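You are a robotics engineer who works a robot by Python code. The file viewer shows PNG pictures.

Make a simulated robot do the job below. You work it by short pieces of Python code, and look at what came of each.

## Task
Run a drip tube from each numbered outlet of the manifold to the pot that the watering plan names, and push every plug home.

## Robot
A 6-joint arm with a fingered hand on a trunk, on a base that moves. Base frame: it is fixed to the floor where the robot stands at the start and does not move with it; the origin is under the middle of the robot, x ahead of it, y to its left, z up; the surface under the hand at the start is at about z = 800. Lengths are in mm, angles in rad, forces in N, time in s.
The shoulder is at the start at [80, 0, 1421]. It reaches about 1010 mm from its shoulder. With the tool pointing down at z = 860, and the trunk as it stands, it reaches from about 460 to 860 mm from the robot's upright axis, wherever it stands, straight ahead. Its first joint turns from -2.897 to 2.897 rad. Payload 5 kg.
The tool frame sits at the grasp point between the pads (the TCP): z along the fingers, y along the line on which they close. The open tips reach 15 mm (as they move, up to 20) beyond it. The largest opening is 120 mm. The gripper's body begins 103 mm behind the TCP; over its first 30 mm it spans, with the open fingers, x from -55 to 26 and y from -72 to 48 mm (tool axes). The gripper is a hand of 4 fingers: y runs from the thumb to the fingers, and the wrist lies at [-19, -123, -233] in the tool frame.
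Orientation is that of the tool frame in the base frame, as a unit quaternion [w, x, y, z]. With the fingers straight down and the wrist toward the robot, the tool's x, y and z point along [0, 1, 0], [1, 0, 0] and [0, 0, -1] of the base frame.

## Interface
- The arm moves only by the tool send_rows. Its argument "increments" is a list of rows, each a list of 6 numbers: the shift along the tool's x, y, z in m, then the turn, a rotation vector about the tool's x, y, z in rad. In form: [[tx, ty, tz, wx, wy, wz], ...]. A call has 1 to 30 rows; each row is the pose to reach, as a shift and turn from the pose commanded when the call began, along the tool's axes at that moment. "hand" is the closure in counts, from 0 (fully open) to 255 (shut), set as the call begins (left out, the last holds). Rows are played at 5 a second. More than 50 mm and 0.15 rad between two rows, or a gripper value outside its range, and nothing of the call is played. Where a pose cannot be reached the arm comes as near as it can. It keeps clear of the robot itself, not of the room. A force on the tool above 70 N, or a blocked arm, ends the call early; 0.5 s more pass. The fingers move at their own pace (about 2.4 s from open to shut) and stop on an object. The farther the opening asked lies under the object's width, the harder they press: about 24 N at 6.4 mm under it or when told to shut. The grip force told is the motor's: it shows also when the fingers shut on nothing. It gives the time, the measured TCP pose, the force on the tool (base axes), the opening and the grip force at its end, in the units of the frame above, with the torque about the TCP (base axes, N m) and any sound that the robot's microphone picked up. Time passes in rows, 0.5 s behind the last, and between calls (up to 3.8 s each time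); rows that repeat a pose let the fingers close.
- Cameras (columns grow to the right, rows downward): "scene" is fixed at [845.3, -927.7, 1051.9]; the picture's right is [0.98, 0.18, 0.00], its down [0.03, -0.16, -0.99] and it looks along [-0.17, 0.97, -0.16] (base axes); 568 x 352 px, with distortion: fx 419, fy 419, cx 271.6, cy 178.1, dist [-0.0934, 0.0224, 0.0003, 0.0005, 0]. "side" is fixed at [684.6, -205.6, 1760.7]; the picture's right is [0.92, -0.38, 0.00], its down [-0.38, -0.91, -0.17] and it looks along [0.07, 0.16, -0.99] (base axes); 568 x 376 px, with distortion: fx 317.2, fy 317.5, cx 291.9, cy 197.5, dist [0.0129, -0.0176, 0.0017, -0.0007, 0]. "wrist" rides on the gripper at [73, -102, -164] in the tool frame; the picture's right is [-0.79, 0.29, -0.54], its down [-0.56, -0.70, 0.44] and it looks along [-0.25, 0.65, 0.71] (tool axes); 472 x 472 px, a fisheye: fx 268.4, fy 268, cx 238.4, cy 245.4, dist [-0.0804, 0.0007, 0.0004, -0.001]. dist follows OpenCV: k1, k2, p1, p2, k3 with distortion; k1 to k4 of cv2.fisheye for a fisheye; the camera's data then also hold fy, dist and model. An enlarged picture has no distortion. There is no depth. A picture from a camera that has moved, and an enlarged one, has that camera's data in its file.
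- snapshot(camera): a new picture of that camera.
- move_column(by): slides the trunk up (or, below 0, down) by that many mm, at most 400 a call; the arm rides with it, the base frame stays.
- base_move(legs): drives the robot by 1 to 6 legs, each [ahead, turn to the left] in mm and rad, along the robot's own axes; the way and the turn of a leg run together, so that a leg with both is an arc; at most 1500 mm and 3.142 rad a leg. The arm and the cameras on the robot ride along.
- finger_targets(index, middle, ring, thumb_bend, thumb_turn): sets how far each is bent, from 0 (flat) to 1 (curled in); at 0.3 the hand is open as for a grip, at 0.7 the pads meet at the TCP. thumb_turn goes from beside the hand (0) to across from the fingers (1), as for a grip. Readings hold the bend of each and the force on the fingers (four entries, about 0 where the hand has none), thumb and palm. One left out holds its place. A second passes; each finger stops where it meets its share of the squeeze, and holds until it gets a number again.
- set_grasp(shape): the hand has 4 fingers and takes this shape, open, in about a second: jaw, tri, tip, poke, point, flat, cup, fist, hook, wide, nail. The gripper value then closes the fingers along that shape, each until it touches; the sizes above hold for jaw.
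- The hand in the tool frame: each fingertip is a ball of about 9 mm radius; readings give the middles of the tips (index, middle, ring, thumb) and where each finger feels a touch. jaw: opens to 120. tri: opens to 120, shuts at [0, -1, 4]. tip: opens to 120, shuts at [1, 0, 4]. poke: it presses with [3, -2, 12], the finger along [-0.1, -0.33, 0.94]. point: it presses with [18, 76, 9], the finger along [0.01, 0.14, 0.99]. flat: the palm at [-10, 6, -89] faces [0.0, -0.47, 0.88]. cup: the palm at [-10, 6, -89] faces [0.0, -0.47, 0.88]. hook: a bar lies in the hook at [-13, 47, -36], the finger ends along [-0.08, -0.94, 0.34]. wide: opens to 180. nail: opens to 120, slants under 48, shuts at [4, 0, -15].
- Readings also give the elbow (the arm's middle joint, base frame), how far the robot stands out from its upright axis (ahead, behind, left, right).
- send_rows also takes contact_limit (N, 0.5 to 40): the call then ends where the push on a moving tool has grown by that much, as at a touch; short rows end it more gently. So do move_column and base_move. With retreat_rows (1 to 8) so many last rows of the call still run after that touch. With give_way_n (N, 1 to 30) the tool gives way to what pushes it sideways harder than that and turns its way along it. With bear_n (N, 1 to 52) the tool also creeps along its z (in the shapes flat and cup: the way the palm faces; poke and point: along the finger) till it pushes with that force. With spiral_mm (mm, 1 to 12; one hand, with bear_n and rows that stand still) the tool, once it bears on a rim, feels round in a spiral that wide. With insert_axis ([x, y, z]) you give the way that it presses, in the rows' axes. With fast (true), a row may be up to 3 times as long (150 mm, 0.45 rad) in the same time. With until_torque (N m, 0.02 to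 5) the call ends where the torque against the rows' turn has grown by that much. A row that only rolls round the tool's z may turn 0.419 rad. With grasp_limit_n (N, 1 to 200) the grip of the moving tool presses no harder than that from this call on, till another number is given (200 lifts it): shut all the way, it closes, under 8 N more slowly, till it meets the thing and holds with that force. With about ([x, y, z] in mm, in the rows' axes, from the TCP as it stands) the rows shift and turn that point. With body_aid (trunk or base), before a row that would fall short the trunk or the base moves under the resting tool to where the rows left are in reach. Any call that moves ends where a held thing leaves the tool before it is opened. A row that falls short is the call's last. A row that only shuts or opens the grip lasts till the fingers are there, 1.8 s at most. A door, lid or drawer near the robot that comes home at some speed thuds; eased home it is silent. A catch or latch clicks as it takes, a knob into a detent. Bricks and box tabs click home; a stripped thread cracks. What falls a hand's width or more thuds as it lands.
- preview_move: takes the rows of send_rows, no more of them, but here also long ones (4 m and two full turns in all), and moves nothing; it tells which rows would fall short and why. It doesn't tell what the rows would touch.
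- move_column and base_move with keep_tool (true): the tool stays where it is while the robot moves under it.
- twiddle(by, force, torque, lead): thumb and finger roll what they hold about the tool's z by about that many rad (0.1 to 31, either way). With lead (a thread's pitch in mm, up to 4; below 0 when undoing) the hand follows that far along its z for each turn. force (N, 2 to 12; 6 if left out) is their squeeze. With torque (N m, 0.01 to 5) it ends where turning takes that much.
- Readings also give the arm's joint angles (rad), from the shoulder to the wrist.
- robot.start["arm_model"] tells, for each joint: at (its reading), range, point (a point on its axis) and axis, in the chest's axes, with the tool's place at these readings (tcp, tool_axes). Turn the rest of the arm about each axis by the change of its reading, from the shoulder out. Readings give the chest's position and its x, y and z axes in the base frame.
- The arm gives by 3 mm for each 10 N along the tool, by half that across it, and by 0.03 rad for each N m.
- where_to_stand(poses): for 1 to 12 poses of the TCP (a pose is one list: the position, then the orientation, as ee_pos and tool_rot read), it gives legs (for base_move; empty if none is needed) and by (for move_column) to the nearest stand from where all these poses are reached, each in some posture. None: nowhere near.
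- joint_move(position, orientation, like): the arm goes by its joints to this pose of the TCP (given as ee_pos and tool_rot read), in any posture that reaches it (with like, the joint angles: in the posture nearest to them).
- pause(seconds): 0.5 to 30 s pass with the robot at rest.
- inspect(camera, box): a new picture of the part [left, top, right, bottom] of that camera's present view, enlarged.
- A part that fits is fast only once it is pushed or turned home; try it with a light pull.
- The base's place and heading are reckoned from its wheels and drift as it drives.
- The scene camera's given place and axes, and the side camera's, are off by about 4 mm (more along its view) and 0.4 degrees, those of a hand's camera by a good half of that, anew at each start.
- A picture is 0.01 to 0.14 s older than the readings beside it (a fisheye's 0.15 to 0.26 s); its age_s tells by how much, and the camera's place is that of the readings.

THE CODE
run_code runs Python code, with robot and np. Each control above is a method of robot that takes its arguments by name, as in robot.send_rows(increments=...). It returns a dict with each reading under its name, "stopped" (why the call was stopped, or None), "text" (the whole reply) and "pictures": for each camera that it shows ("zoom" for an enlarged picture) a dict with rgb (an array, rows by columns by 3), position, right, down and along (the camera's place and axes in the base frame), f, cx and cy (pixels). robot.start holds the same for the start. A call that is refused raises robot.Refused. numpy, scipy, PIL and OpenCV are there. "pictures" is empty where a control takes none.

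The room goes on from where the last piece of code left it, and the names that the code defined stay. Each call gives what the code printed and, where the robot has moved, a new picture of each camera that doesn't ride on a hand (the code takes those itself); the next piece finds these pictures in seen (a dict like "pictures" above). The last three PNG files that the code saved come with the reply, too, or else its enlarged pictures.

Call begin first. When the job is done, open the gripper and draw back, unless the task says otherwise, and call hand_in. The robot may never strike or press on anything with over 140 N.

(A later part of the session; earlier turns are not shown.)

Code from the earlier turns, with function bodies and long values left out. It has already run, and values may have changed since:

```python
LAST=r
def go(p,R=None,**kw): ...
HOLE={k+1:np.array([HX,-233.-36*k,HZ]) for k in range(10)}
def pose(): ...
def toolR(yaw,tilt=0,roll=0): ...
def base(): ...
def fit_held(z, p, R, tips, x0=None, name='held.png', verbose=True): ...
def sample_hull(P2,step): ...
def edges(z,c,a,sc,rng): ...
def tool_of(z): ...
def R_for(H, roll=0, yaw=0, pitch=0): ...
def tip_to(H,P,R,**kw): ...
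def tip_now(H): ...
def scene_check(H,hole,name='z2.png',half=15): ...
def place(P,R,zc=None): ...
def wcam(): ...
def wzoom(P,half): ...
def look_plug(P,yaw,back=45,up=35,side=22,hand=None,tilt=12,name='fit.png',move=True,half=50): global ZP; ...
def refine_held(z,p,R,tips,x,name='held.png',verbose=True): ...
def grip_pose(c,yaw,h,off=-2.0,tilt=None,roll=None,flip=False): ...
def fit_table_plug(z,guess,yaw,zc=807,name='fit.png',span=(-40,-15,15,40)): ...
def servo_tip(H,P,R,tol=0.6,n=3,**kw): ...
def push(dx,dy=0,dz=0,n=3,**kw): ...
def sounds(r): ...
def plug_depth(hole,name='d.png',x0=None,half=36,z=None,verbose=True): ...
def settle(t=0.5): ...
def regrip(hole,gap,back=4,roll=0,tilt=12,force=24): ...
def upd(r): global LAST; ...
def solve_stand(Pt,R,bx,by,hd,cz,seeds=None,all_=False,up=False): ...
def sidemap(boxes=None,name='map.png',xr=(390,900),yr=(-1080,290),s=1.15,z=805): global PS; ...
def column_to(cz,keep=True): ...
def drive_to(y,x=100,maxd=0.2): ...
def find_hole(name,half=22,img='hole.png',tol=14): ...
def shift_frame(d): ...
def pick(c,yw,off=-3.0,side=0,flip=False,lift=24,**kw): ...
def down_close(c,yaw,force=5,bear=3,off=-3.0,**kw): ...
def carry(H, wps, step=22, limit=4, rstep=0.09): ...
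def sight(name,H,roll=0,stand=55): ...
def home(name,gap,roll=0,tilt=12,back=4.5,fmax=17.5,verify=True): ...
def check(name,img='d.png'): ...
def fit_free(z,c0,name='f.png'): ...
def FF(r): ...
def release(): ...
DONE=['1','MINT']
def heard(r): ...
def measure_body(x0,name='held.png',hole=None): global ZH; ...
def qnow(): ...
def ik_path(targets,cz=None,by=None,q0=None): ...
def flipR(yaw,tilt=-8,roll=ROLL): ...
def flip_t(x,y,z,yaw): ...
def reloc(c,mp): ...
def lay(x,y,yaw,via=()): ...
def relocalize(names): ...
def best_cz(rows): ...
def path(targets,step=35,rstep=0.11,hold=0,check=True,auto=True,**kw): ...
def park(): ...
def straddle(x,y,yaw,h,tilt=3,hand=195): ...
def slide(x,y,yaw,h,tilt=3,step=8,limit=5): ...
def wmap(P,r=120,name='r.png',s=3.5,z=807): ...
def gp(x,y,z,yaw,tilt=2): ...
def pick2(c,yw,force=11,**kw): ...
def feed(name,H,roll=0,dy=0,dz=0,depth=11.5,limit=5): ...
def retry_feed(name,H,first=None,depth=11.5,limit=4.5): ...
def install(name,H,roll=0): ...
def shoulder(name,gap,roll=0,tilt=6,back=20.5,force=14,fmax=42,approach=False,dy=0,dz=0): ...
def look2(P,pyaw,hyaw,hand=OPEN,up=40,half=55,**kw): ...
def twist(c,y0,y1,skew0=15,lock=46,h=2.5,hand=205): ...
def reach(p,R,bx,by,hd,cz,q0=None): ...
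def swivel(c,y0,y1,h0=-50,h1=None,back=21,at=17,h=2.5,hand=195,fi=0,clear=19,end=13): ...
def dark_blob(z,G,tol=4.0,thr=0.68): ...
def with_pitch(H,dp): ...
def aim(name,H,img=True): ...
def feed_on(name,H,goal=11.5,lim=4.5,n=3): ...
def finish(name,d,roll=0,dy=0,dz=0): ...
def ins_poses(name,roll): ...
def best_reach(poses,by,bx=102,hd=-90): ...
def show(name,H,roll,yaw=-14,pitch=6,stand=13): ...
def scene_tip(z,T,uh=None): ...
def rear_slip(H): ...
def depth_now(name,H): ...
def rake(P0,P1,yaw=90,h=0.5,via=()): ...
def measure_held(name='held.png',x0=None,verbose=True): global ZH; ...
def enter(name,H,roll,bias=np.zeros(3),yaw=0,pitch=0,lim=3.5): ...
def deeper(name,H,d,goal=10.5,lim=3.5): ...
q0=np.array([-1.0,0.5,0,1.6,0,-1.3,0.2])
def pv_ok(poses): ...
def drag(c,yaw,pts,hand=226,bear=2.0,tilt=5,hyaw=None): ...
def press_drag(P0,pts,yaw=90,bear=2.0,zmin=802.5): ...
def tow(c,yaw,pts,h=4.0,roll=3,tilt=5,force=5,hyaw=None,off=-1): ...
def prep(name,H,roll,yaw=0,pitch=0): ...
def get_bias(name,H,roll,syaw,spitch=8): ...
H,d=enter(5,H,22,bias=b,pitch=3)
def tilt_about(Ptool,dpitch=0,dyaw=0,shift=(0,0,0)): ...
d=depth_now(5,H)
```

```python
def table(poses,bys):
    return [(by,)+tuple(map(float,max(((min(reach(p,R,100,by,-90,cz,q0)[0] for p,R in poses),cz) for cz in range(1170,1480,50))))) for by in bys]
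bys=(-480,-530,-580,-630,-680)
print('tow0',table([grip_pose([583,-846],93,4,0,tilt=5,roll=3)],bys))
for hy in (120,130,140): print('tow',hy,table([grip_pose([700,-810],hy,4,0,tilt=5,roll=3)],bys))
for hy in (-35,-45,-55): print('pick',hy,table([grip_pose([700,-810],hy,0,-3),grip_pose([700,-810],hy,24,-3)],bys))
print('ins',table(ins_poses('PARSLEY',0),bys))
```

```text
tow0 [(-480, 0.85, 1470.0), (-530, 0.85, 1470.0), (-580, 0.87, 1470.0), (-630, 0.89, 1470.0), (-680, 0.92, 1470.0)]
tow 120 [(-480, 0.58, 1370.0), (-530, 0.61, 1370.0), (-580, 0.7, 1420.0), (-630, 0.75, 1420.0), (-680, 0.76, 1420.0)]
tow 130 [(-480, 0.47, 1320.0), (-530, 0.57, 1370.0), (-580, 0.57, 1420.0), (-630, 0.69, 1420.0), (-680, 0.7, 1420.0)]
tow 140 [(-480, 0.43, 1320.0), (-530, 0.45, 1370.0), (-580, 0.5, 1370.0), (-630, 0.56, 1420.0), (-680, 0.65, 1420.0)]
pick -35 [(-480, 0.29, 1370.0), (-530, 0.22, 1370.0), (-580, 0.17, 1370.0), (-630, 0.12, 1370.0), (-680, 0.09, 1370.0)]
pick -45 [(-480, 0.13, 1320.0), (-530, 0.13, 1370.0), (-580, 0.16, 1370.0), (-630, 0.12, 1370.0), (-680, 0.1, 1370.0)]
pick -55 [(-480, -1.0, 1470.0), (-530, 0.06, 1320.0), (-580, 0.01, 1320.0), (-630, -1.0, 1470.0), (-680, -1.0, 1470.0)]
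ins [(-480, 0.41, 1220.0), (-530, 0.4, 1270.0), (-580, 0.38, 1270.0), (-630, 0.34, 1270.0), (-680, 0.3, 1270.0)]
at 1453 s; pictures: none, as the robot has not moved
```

```python
drive_to(-530)
path([(np.array([600,-830,900.]),toolR(25,15)),(HOLE['FENNEL']+[-85,-20,40],toolR(0,25))],step=45,rstep=0.13);settle(0.7)
relocalize(['FENNEL','PARSLEY'])
go([650,-830,900.],toolR(45,12));column_to(1370)
c,yw=look2((583,-846),-87,85,up=45)
def ftow(c,yw,pts,**kw): tow(c,yw+180,[(x,y,a+180) for x,y,a in pts],**dict(dict(off=0,tilt=0,roll=0,h=3),**kw))
print(ik_path([grip_pose([690,-815],a,4,0,tilt=0,roll=0) for a in (95,115,135,150,160)]))
```

```text
base [  96.4 -520.2  -89.5]
  hole FENNEL [ 0.2 10.4  0. ] size 7.9 ray [0.36, -0.29, -0.89]
  hole PARSLEY [ 0.8 12.2  0. ] size 7.1 ray [0.31, -0.56, -0.77]
  dth 0.00 deg base [  96.1 -530.6  -89.5]
plug [ 581.1 -852.1  807. ] yaw -85.4 err 0.09
[0.8, 0.68, 0.56, 0.46, 0.23]
at 1465 s; pictures: scene, side, fit.png
```

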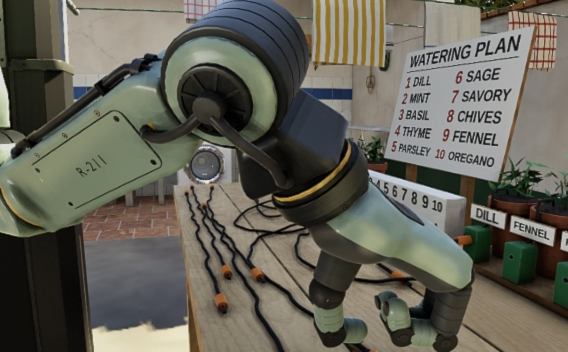

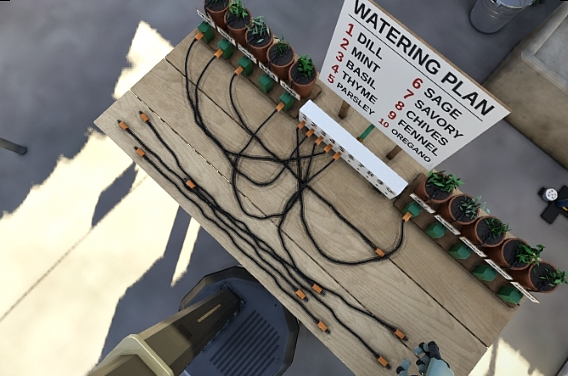

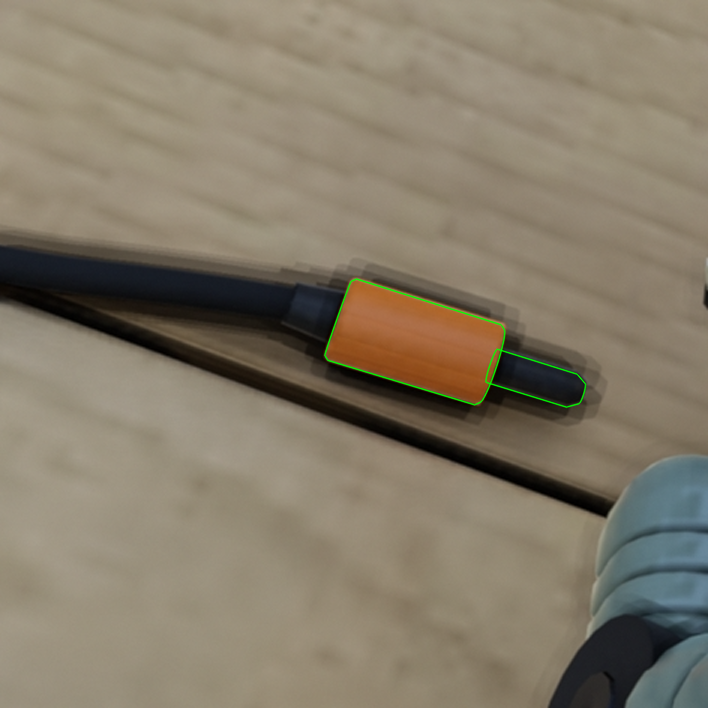

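```python
ftow(c,yw,[(625,-848,-65),(665,-835,-45),(705,-815,-25)])
c,yw=look2((700,-818),-35,-20,up=45)
```

```text
down h 4.2 False None [-1.2  0.5  0.2]
  ff [4.9, 0.1, 0.1, 0.1, 5.1, 0.0] tips [5.1, 11.3, -14.1] [3.4, -16.6, -15.9] touch [[0.3, 3.8, -6.3], None, None, [2.1, -8.9, -8.2]]
  opening 4.9
  towed [-0.   0.1  0.2] None 5.3
plug [ 680.8 -842.5  807. ] yaw -44.8 err 0.18
at 1487 s; pictures: scene, side, z0.png, z1.png, fit.png
```

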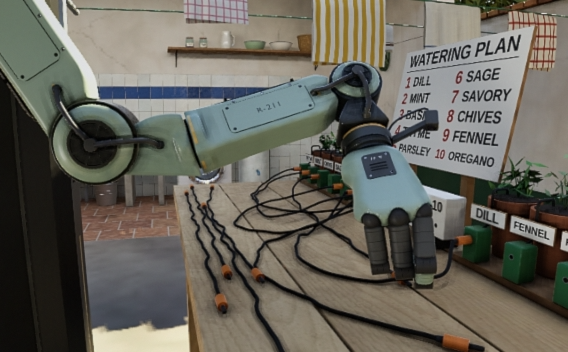

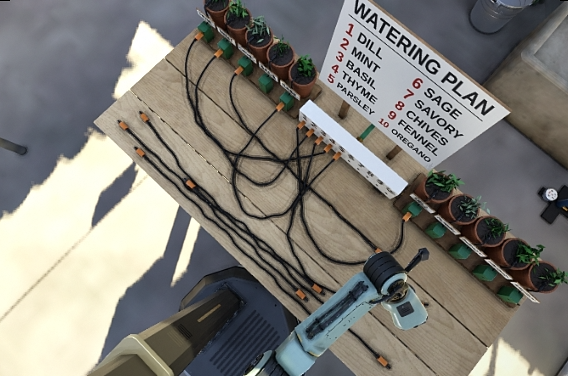

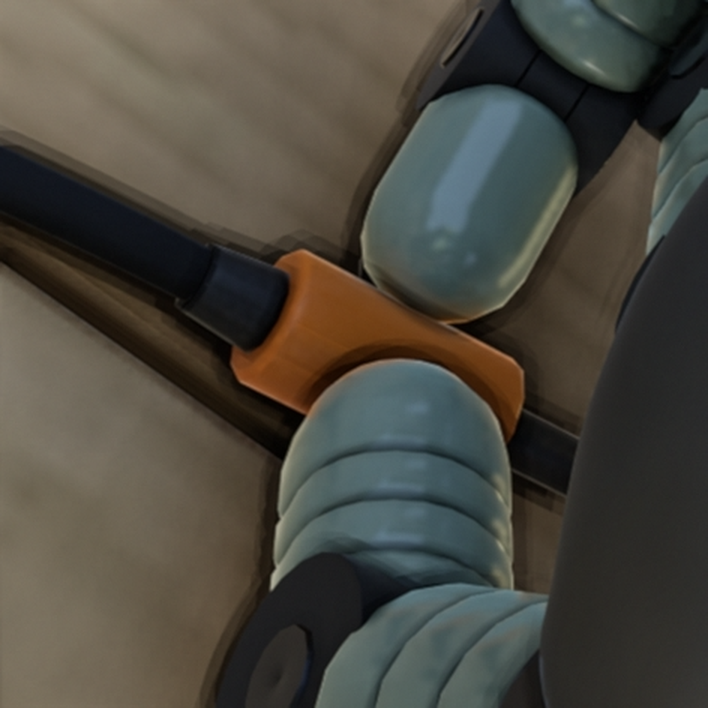

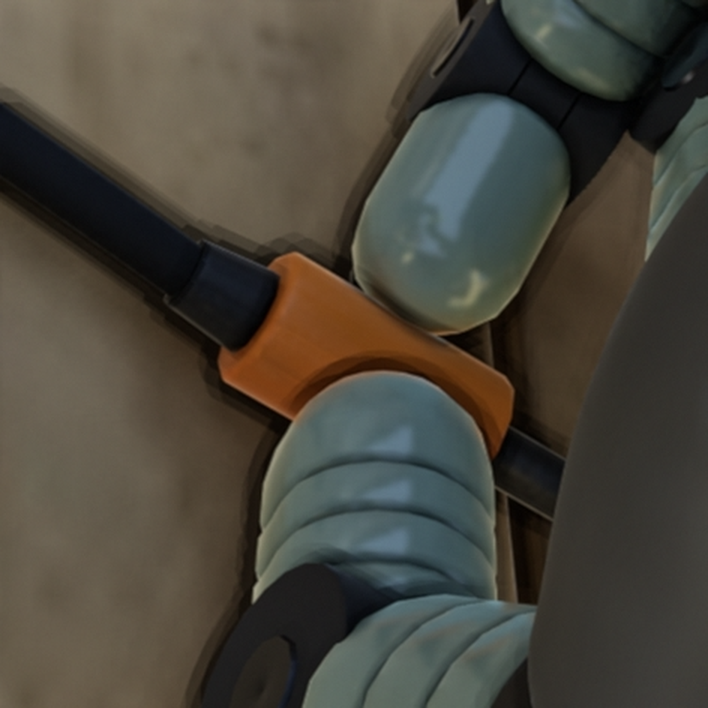

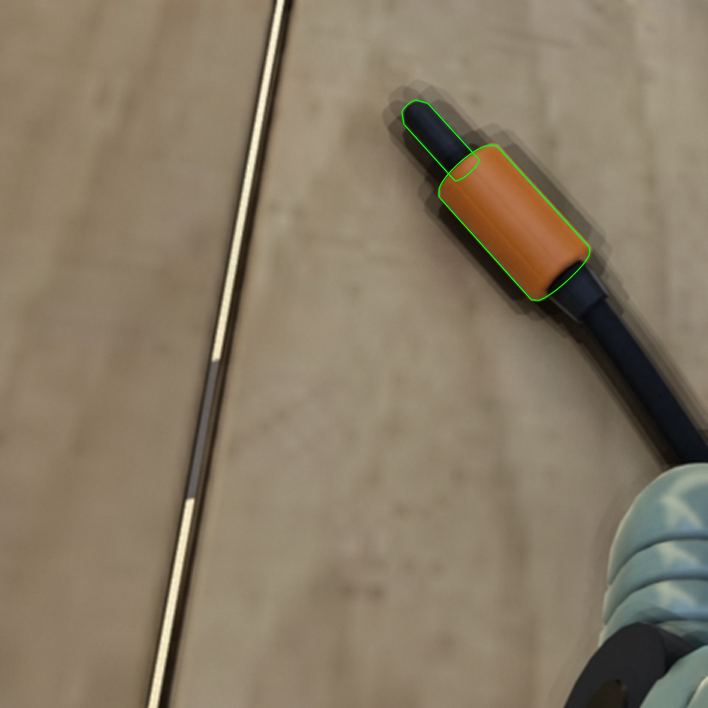

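```python
ps=[grip_pose(c,yw+3,24,-3),grip_pose(c,yw+3,-2,-3)]
m=best_reach(ps,base()[1],base()[0]);print(m);column_to(m[1])
H=pick2(c,yw+3)
carry(H,[(715,-845,850,-25),(760,-830,860,0)],limit=None)
H=measure_held('h0.png',x0=H['x'])
prep('PARSLEY',H,0)
H=sight('PARSLEY',H,roll=0)
G=HOLE['PARSLEY'];R=R_for(H,0);tip_to(H,G-[20,0,0.7],R,step=8,rstep=0.07);settle(0.5)
for i in range(5):
    print(tip_now(H)-G,end=' ');push(2,n=1)
print(tip_now(H)-G)
```

```text
(0.23, 1380)
  down: pinch height 808.8 [None, None, None, [-1.4, -14.6, -7.3]]
  ff [4.0, 0.0, 0.0, 0.1, 3.9, 0.0] tips [5.8, 10.8, -15.1] [2.9, -16.8, -17.7] touch [[5.6, 4.3, -15.3], None, None, [2.8, -8.5, -15.4]]
  opening 8.9
  t 1497.3 held c [  6.8  -2.3 -11. ] yaw 1.4 pitch -8.4 tip [35.5 -1.6 -6.8] n 50 70 err 0.23 [(-8, 0.23), (-8, 0.23), (-8, 0.22), (-8, 0.23), (-8, 0.22), (-20, 0.24)]
  gf 11.0
  t 1499.9 held c [  7.1  -2.2 -11.8] yaw 1.7 pitch -7.1 tip [35.9 -1.4 -8.2] n 53 70 err 0.07 [(-7, 0.07)]
  trunk 1240 margin 0.39
  hole PARSLEY [1.6 0.6 0. ] size 7.2 ray [0.37, -0.48, -0.79]
  t 1504.7 held c [  7.2  -2.3 -11.6] yaw 1.4 pitch -7.2 tip [35.9 -1.6 -8. ] n 51 70 err 0.08 [(-7, 0.08)]
[-19.7  -0.3   0. ] [-18.   -1.5   1.2] [-16.8   0.3  -0.9] [-13.2  -1.7  -0.6] [-11.7  -0.9   0.4] [-9.2 -1.3 -0.2]
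at 1511 s; pictures: scene, side, hole.png, h0.png
```

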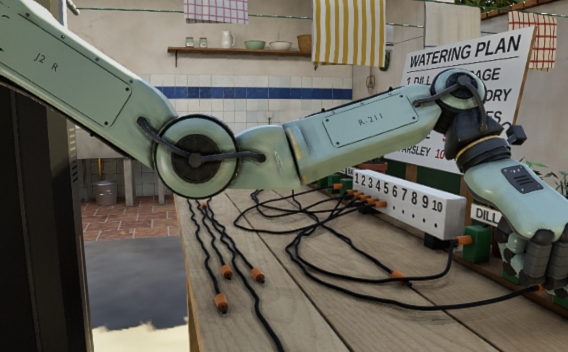

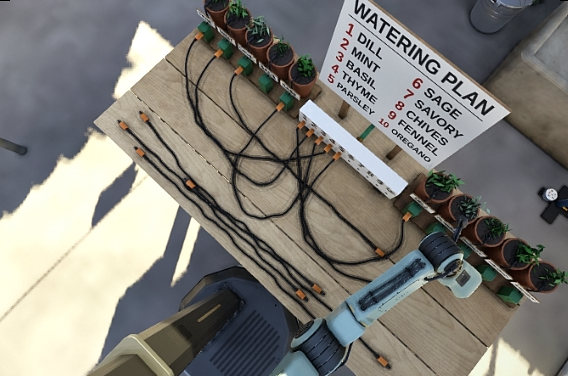

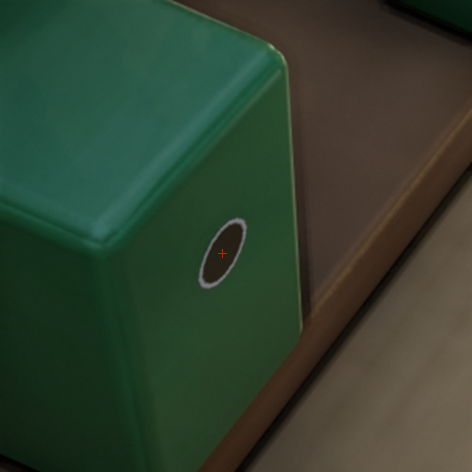

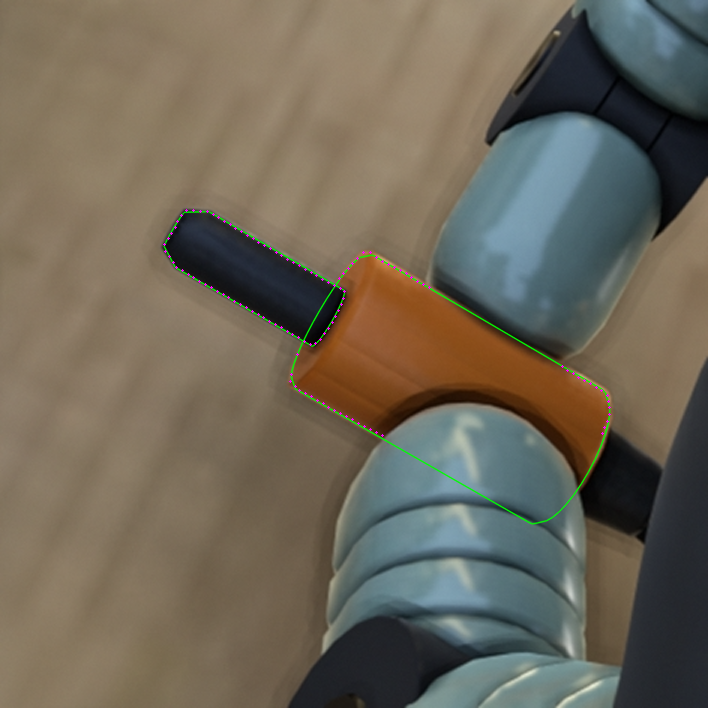

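```python
def sight(name,H,roll=0,stand=55):
    R=R_for(H,roll,0,12);tip_to(H,HOLE[name]-[stand+4,0,-3],R,step=18,rstep=0.08);Ps=[]
    for i in range(3):
        if i: push(3,n=1)
        settle(0.5);Ps.append(find_hole(name,img='hole.png' if i==2 else None))
    shift_frame(np.mean(Ps,0)-HOLE[name])
    return measure_held('h0.png',x0=H['x'])
def enter(name,H,roll,bias=(0,0,0.7),yaw=0,pitch=0,lim=3.5):
    G=HOLE[name];R=R_for(H,roll,yaw,pitch);bias=np.array(bias,float)
    r=tip_to(H,G-[20,0,0]-bias,R,step=8,rstep=0.07,contact_limit=4);settle(0.5)
    H=measure_held('h0.png',x0=H['x']);E=[]
    for i in range(6):
        if i: push(2,n=1)
        E.append(tip_now(H)-G+[2*(5-i),0,0])
    e=np.mean(E,0)+bias;print('  before: tip',e)
    r=push(-e[0]-4,-e[1],-e[2],n=3,contact_limit=4)
    r=push(15,n=12,contact_limit=lim);print('  stopped' if r['stopped'] else '  free');settle(0.5)
    return H,depth_now(name,H)
def get_bias(name,H,roll,syaw,spitch=8):
    H,e,em=show(name,H,roll,yaw=syaw,pitch=spitch,stand=14)
    if abs(e[2]-em[2])<0.02 or abs(e[2]-em[2])>6: print('  no scene fix');return H,np.array([0,0,0.7])
    E=[em]
    for i in range(5): push(-1.5,n=1);E.append(tip_now(H)-HOLE[name]+[1.5*(i+1),0,0])
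    bz=e[2]-np.mean(E,0)[2];print('  bias z %.1f'%bz);return H,np.array([0,0.25*bz,bz])
r=push(5.5,0.9,-0.7,n=3,contact_limit=4);r=push(15,n=12,contact_limit=3.5);settle(0.5);d=depth_now('PARSLEY',H)
```

```text
depth by pose [ 4.3 -0.2 -0.8] slip -1.2 F [-1.3  0.1 -0.3]
at 1515 s; pictures: scene, side, h0.png
```

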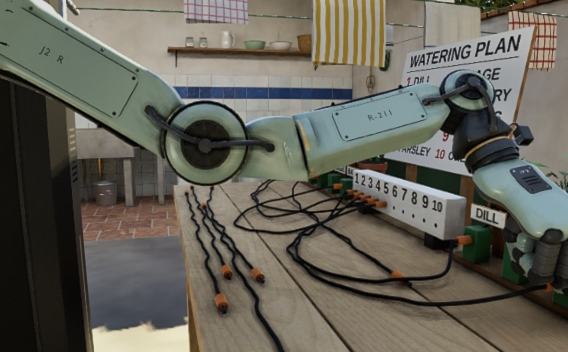

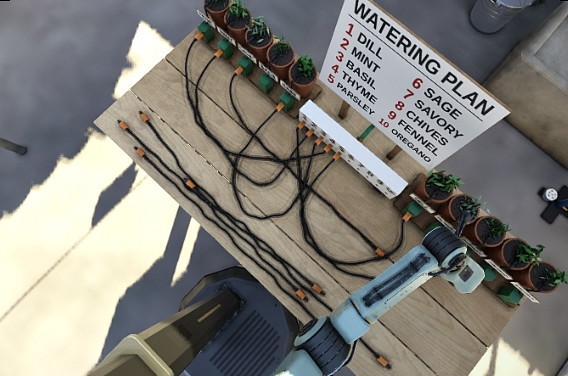

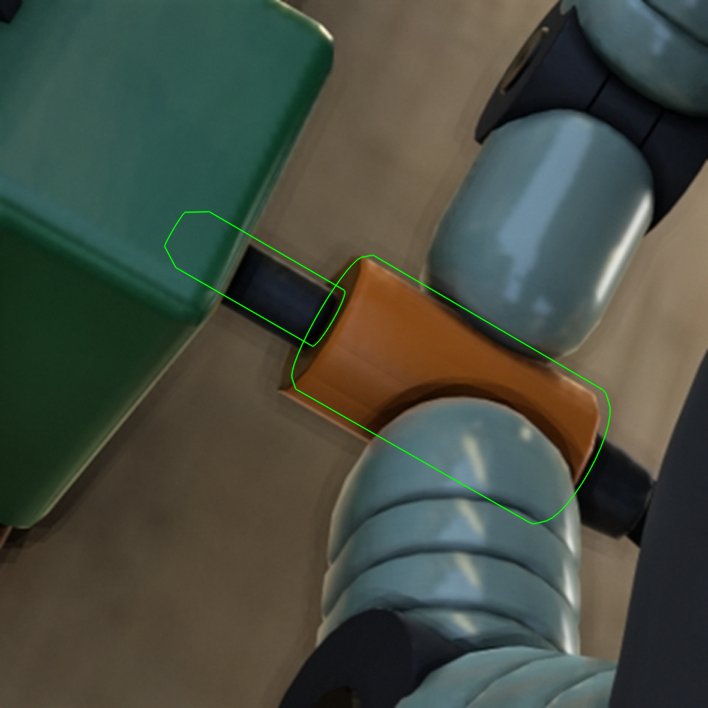

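```python
def depth_now(name,H):
    s=rear_slip(H);d=tip_now(H)-HOLE[name];print('  depth by pose',d,'slip %.1f'%s,'F',FF(LAST),'gf',LAST['grip_force']);return d[0]-s
def deeper(name,H,d,goal=10.5):
    for lim in (4.0,3.5,3.0):
        if d>8 or FF(LAST)[0]<-5.5: break
        F=FF(LAST);lat=np.clip(np.where(np.abs(F[1:])>0.6,F[1:]*0.5,0),-0.8,0.8)
        r=push(goal-d+1,lat[0],lat[1],n=6,contact_limit=lim);settle(0.5);d=depth_now(name,H)
    return d
d=deeper('PARSLEY',H,5.5)
if d>6.5: finish('PARSLEY',d,0)
```

```text
depth by pose [ 5.5 -0.3 -0.1] slip -1.1 F [-1.9  0.7 -0.3] gf 10.8
  depth by pose [ 8.4  0.1 -0.3] slip -0.5 F [-4.8 -0.3 -0.8] gf 11.1
  regrip open 0.0 at [ 0.3 -0.6  0.2] F [-0.4 -0.3  0.3]
   ff [13.9, 0.0, 0.0, 0.0, 12.0, 0.0] [5.2, 7.4, -13.9] [1.1, -12.0, -15.7] [[7.0, 2.6, -12.4], None, None, [4.2, -6.2, -13.1]] F [-12.9  -0.2   0.3]
  >> heard: snap
  push -0.3:5 3.1:7 3.1:11 4.8:11 4.2:13 8.9:11* 9.4:15 lat [-0.4  0.5] snap True
gap 0.1 [ 1.3 -0.7  1.   1.6]
DONE ['1', 'MINT', 'THYME', 2, 'CHIVES', 'BASIL', 3, 4, 'DILL', 5, 'PARSLEY']
at 1539 s; pictures: scene, side, h0.png, d.png
```

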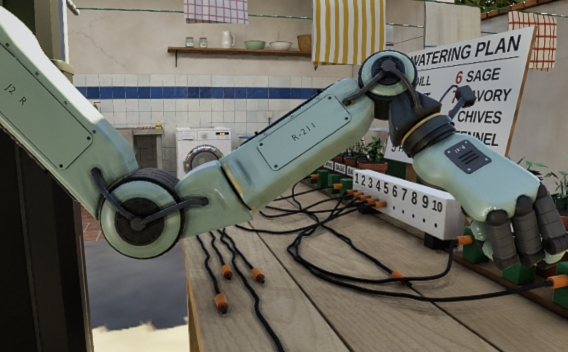

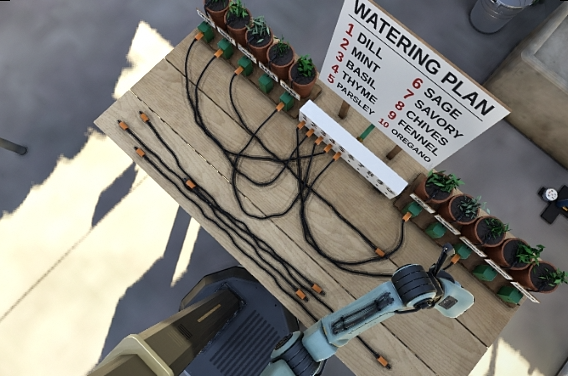

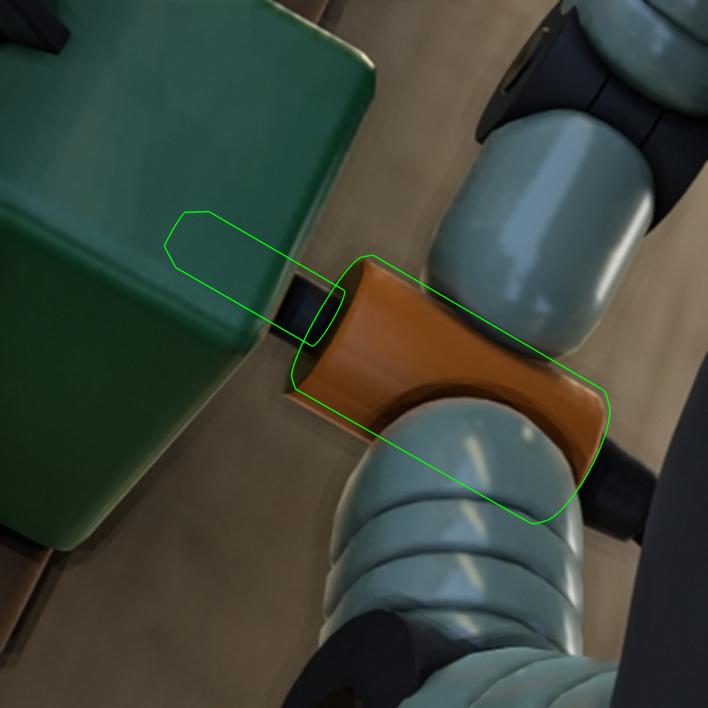

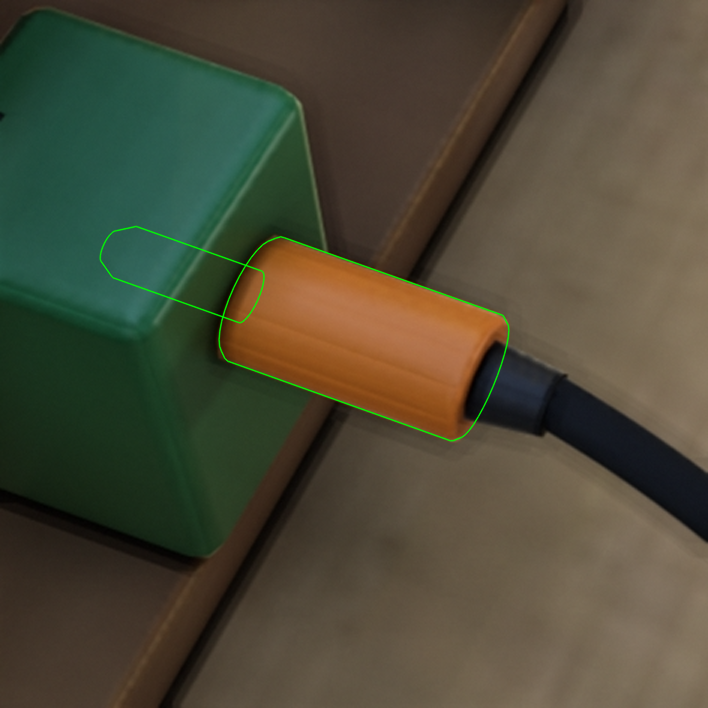

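```python
park();M=sidemap()
```

```text
[(719, -661, 91, 282), (535, 162, 84, 308), (516, -593, 96, 289), (496, -857, 89, 279), (484, -101, 90, 285), (473, -569, 91, 280), (472, 190, 90, 307), (450, -673, 88, 274), (448, 85, 90, 307)]
at 1545 s; pictures: scene, side, map.png
```

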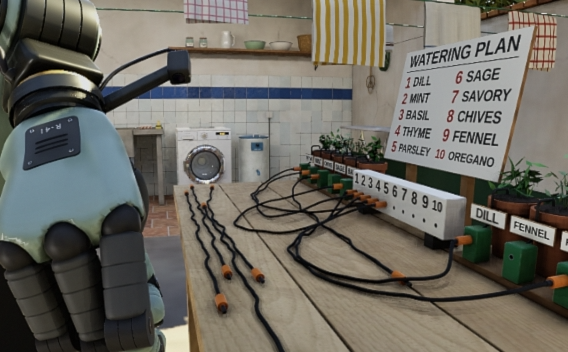

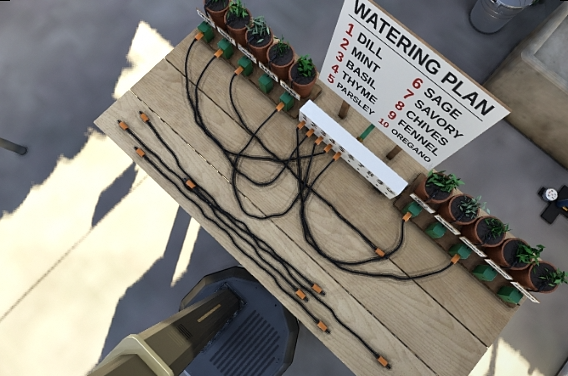

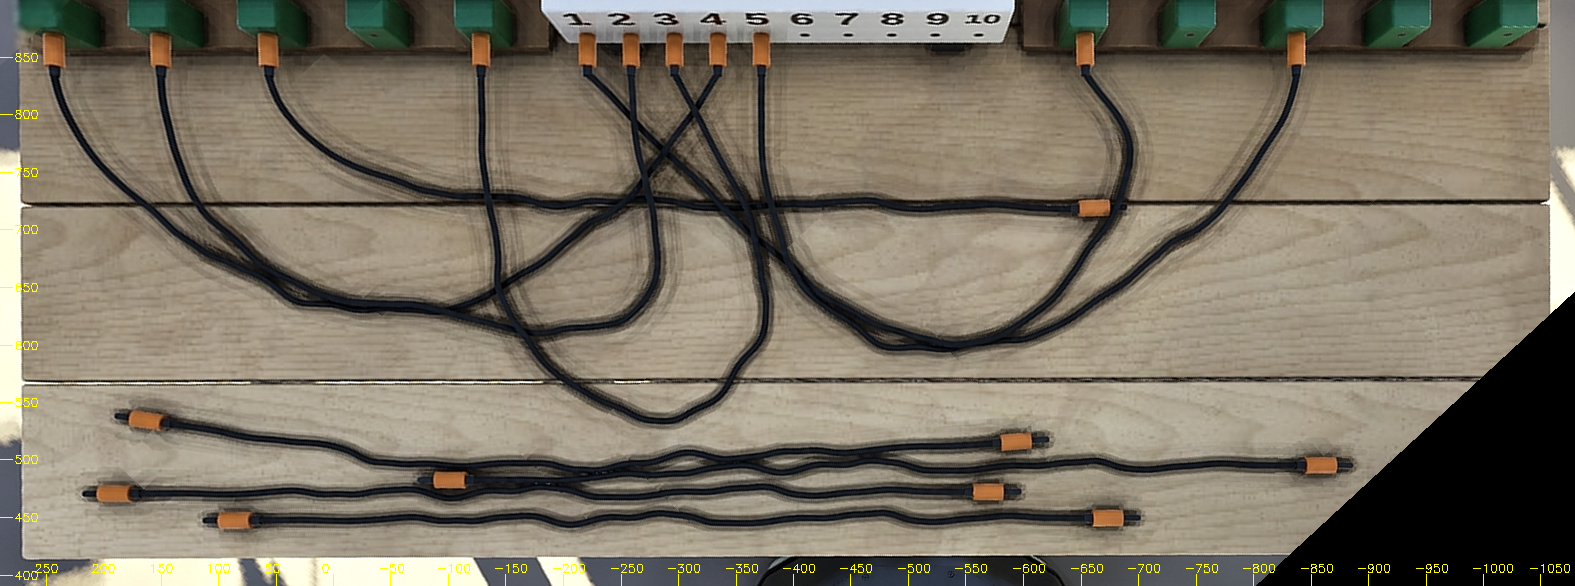

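```python
drive_to(150)
path([(np.array([600,-160,900.]),toolR(25,15)),(HOLE['SAGE']+[-85,0,45],toolR(0,25))],step=45,rstep=0.13);settle(0.7)
P=find_hole('SAGE',half=30,tol=22);shift_frame(P-HOLE['SAGE']);print(base())
go([660,-30,910.],toolR(25,15));column_to(1420)
c,yw=look2((535,162),84,80,up=45)
wmap(c,r=90,s=3,z=805)
```

```text
base [ 96.4 132.4 -90. ]
  hole SAGE [ -6.4 -13.9   0. ] size 6.7 ray [0.31, -0.44, -0.84]
(np.float64(102.92981728142462), np.float64(146.25741962218373), np.float64(-90.00379215961277))
plug [533.8 154.  807. ] yaw 82.5 err 0.13
at 1559 s; pictures: scene, side, hole.png, fit.png, r.png
```

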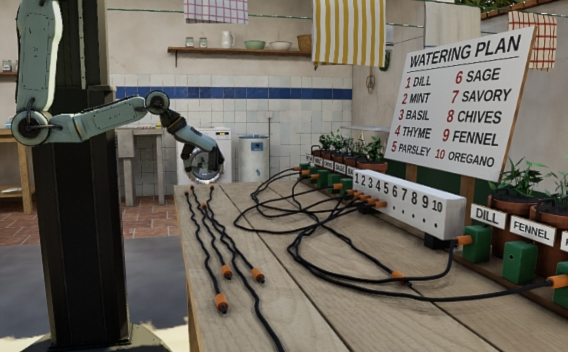

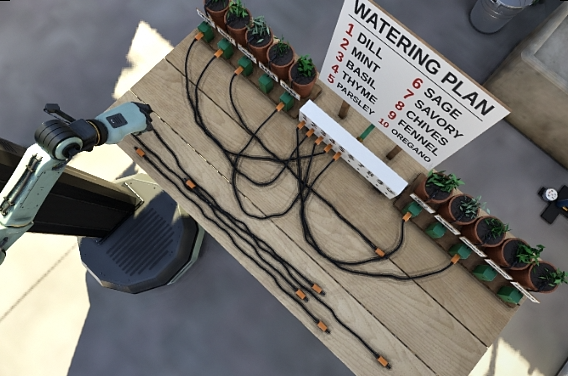

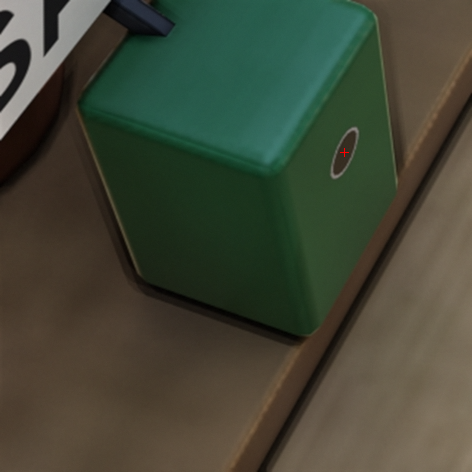

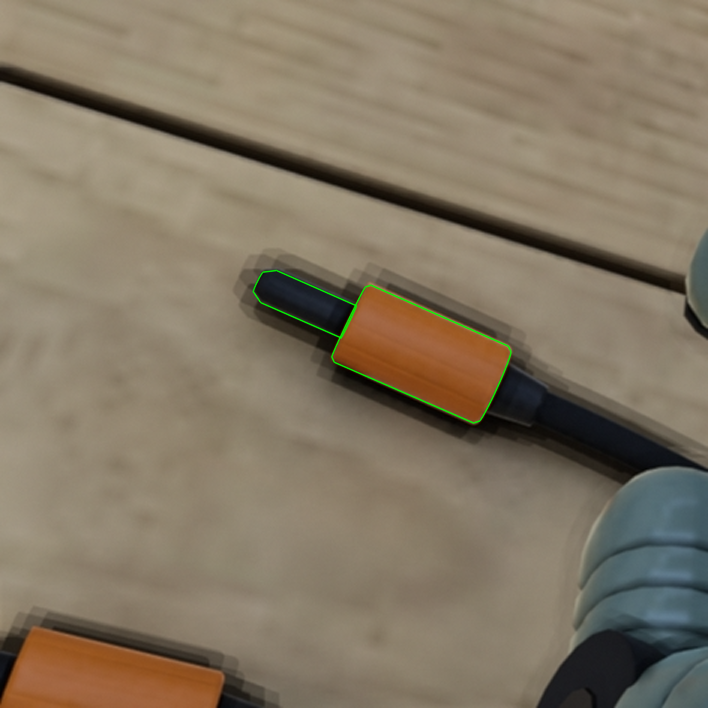

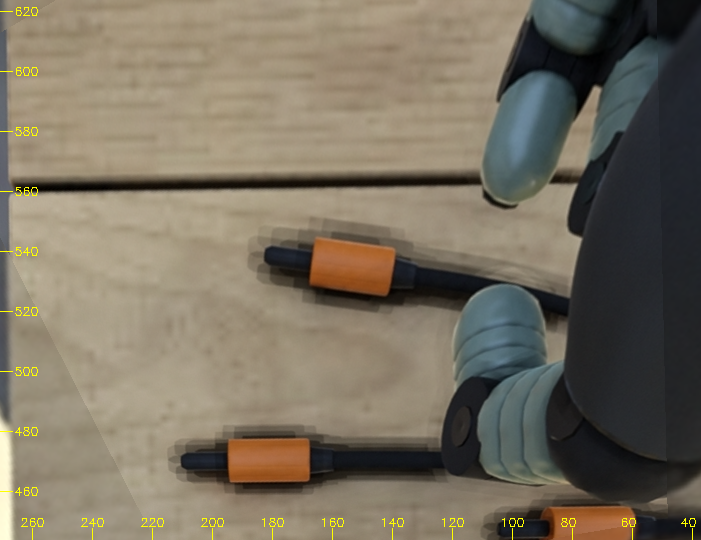

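```python
H=pick2(c,yw)
carry(H,[(535,130,890,80),(545,50,970,60),(590,-30,980,35),(680,-55,915,10),(755,-55,866,0)],limit=None)
H=measure_held('h0.png',x0=H['x'])
prep('SAGE',H,0)
H=sight('SAGE',H,roll=0)
H,b=get_bias('SAGE',H,0,-14,8)
H,d=enter('SAGE',H,0,bias=b)
if d>3: d=deeper('SAGE',H,d)
```

```text
down: pinch height 809.9 [None, None, None, [-2.1, -15.6, -6.9]]
  ff [3.7, 0.1, 0.0, 0.0, 3.8, 0.0] tips [6.2, 11.5, -13.8] [3.4, -15.7, -16.7] touch [[4.6, 5.4, -14.5], None, None, [3.3, -7.9, -15.6]]
  opening 8.2
  t 1568.2 held c [  6.8  -2.  -11.6] yaw -1.5 pitch -6.8 tip [35.6 -2.7 -8.2] n 52 71 err 0.07 [(-7, 0.07)]
  gf 10.9
  t 1574.5 held c [  7.   -2.5 -11.8] yaw -2.9 pitch -3.5 tip [ 35.9  -4.  -10. ] n 56 71 err 0.05 [(-4, 0.05)]
  trunk 1240 margin 0.27
  hole SAGE [ 1.6 -0.6  0. ] size 7.1 ray [0.31, -0.48, -0.82]
  hole SAGE [ 1.4 -0.7  0. ] size 7.0 ray [0.3, -0.48, -0.82]
  hole SAGE [ 1.4 -1.5  0. ] size 7.0 ray [0.29, -0.48, -0.83]
  t 1582.3 held c [  7.3  -2.4 -11.6] yaw -1.3 pitch -4.3 tip [36.2 -3.1 -9.4] n 57 71 err 0.07 [(-4, 0.07)]
  aim: model [-14.8   0.3  -0. ] seen [-14.8   0.2  -0. ] found [False, True, False]
  no scene fix
  t 1586.8 held c [  7.5  -2.5 -11.6] yaw -1.6 pitch -3.0 tip [ 36.4  -3.3 -10.1] n 56 71 err 0.07 [(-3, 0.07)]
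  before: tip [-9.1 -1.3  1.3]
  stopped
  depth by pose [5.8 0.6 0.7] slip 0.2 F [-1.8 -1.7 -0. ] gf 11.0
  depth by pose [10.1 -0.3 -0.6] slip 0.7 F [-4.4 -1.3  0.3] gf 10.9
at 1597 s; pictures: scene, side, hole.png, aim.png, h0.png
```

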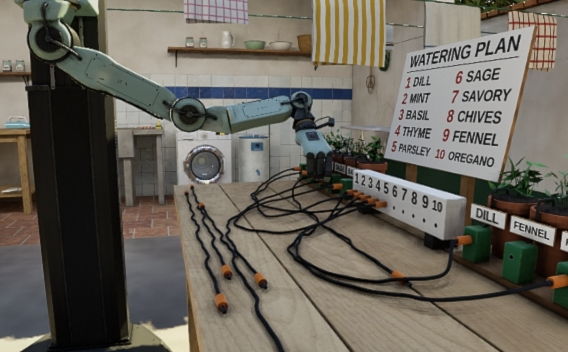

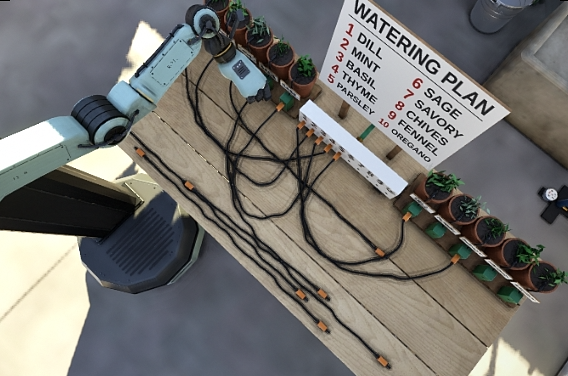

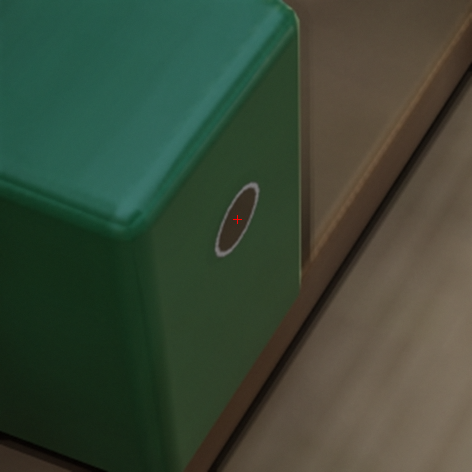

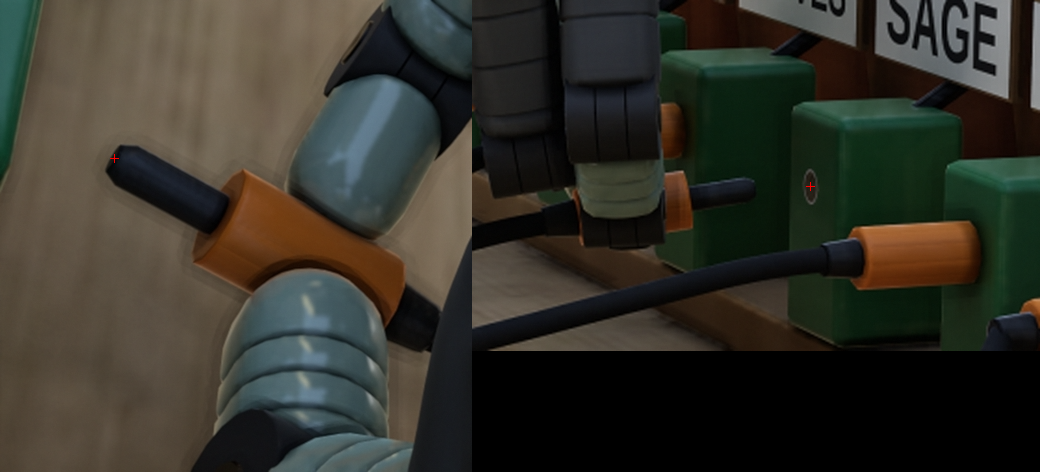

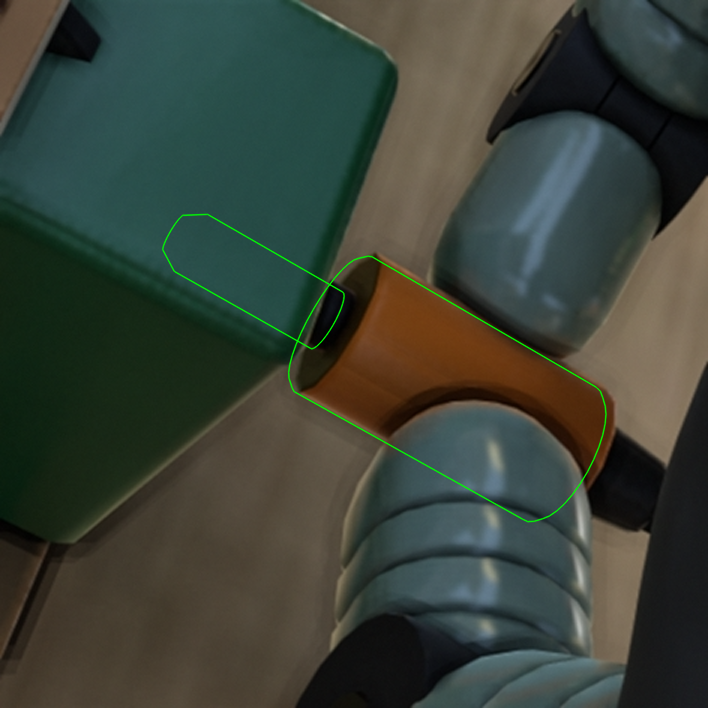

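```python
ok=finish('SAGE',d,0,dy=-0.7,dz=-0.3)
if 'SAGE' in DONE:
    park();M=sidemap()
```

```text
regrip open 1.2 at [ 0.9 -0.4 -0.5] F [-0.9 -0.4  0.1]
  >> heard: snap
   ff [11.2, 0.0, 0.1, 0.0, 9.5, 0.1] [5.9, 8.5, -15.6] [0.9, -12.9, -17.1] [[6.3, 2.2, -14.5], None, None, [3.2, -6.0, -14.1]] F [-8.6 -1.1 -0. ]
  push 0.7:6 1.8:8 3.3:11 4.6:12 8.0:9* 8.2:13 9.4:16 lat [ 0.5 -0.1] snap True
gap -1.0 [-0.5  0.1  2.4  0.8]
DONE ['1', 'MINT', 'THYME', 2, 'CHIVES', 'BASIL', 3, 4, 'DILL', 5, 'PARSLEY', 'SAGE']
[(719, -661, 90, 275), (517, -614, 90, 274), (496, -857, 89, 278), (478, -101, 91, 296), (473, -569, 91, 267), (471, 190, 90, 325), (451, -673, 87, 266), (448, 85, 90, 315)]
at 1623 s; pictures: scene, side, d.png, map.png
```

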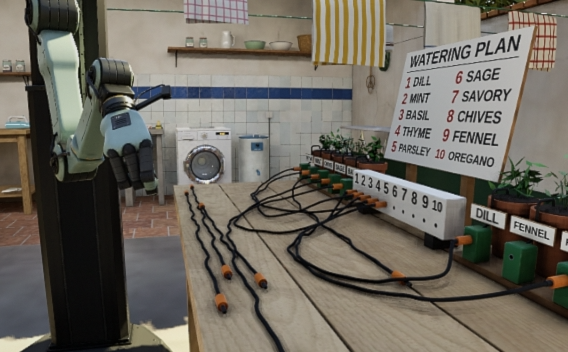

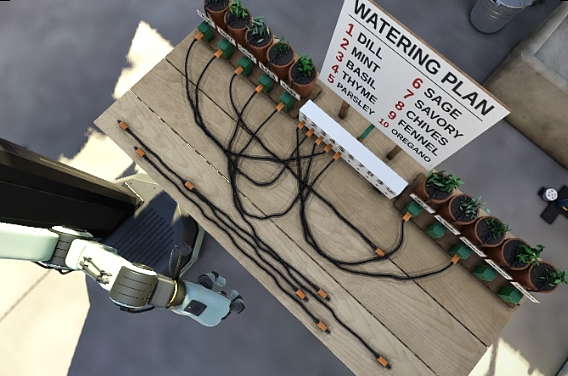

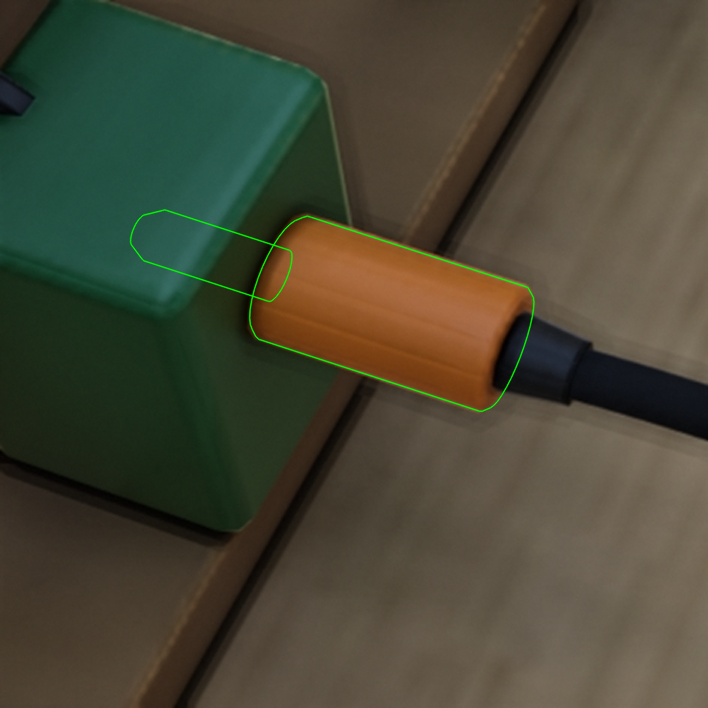

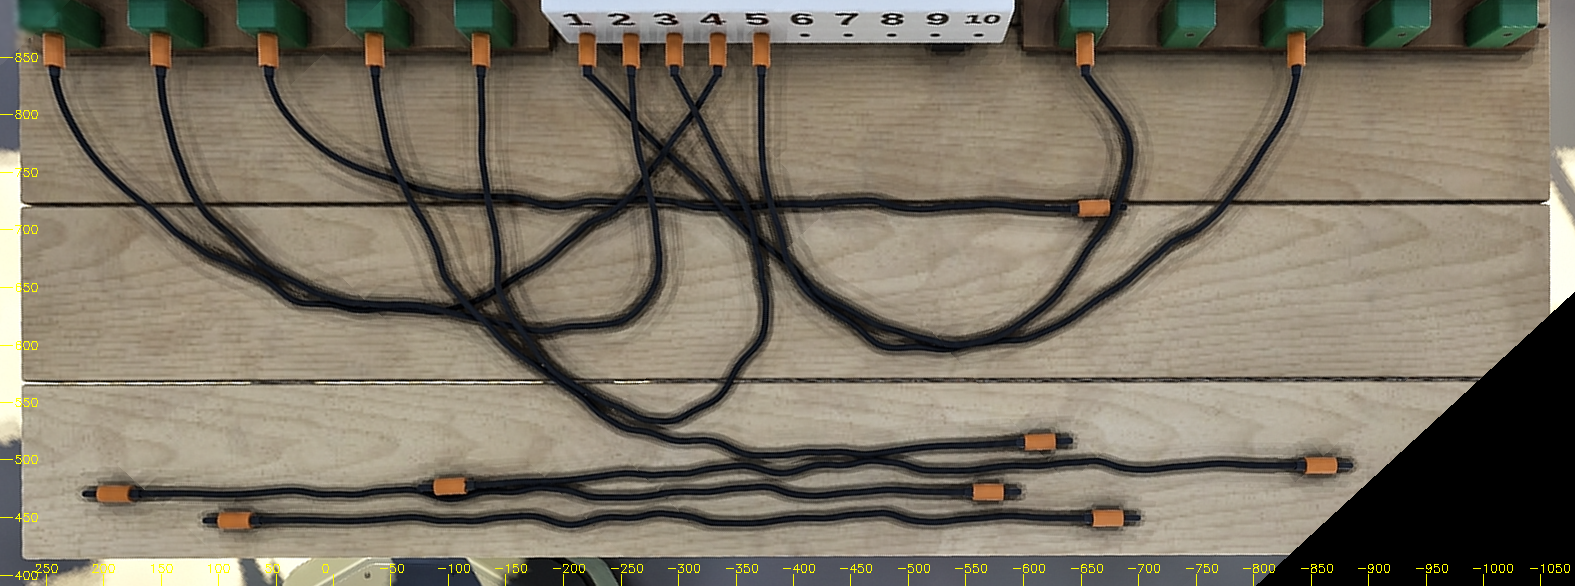

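```python
bys=(-120,-170,-220,-270)
for hy in (-55,-65,-75,-85): print('pick',hy,table([grip_pose([552,-605],hy,0,-3),grip_pose([552,-605],hy,24,-3)],bys))
for hy in (90,130,150): print('tow',hy,table([grip_pose([550,-605],hy,4,0,tilt=0,roll=3)],bys))
print('ins',table(ins_poses(6,24),bys))
```

```text
pick -55 [(-120, 0.31, 1420.0), (-170, 0.34, 1470.0), (-220, 0.27, 1470.0), (-270, 0.19, 1470.0)]
pick -65 [(-120, 0.2, 1420.0), (-170, 0.17, 1420.0), (-220, 0.24, 1470.0), (-270, 0.15, 1470.0)]
pick -75 [(-120, 0.11, 1370.0), (-170, 0.16, 1420.0), (-220, 0.05, 1420.0), (-270, 0.15, 1470.0)]
pick -85 [(-120, -1.0, 1470.0), (-170, -1.0, 1470.0), (-220, 0.05, 1420.0), (-270, -1.0, 1470.0)]
tow 90 [(-120, 0.76, 1420.0), (-170, 0.87, 1470.0), (-220, 0.87, 1470.0), (-270, 0.87, 1470.0)]
tow 130 [(-120, 0.41, 1370.0), (-170, 0.48, 1420.0), (-220, 0.59, 1470.0), (-270, 0.57, 1470.0)]
tow 150 [(-120, 0.28, 1370.0), (-170, 0.39, 1420.0), (-220, 0.42, 1470.0), (-270, 0.45, 1470.0)]
ins [(-120, 0.3, 1220.0), (-170, 0.34, 1270.0), (-220, 0.33, 1320.0), (-270, 0.39, 1320.0)]
at 1623 s; pictures: none, as the robot has not moved
```

```python
drive_to(-200)
path([(np.array([600,-500,900.]),toolR(25,15)),(HOLE[7]+[-85,0,40],toolR(0,25))],step=45,rstep=0.13);settle(0.7)
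P=find_hole(7,half=28,tol=17);shift_frame(P-HOLE[7]);P=find_hole(6,tol=6);P=find_hole(9,tol=8);print(base())
go([640,-540,910.],toolR(45,12));column_to(1445)
c,yw=look2((517,-614),-90,85,up=45)
wmap(c,r=90,s=3,z=804)
```

```text
base [ 107.1 -191.6  -89.7]
  hole 7 [9.3 9.7 0. ] size 8.1 ray [0.38, -0.34, -0.86]
  hole 6 [-0.5 -0.1  0. ] size 8.5 ray [0.4, -0.21, -0.89]
  hole 9 [1.  0.2 0. ] size 7.4 ray [0.34, -0.55, -0.76]
(np.float64(97.78519499123128), np.float64(-201.2009485097897), np.float64(-89.71731326204737))
plug [ 519.2 -619.7  807. ] yaw -87.5 err 0.17
at 1637 s; pictures: scene, side, hole.png, fit.png, r.png
```

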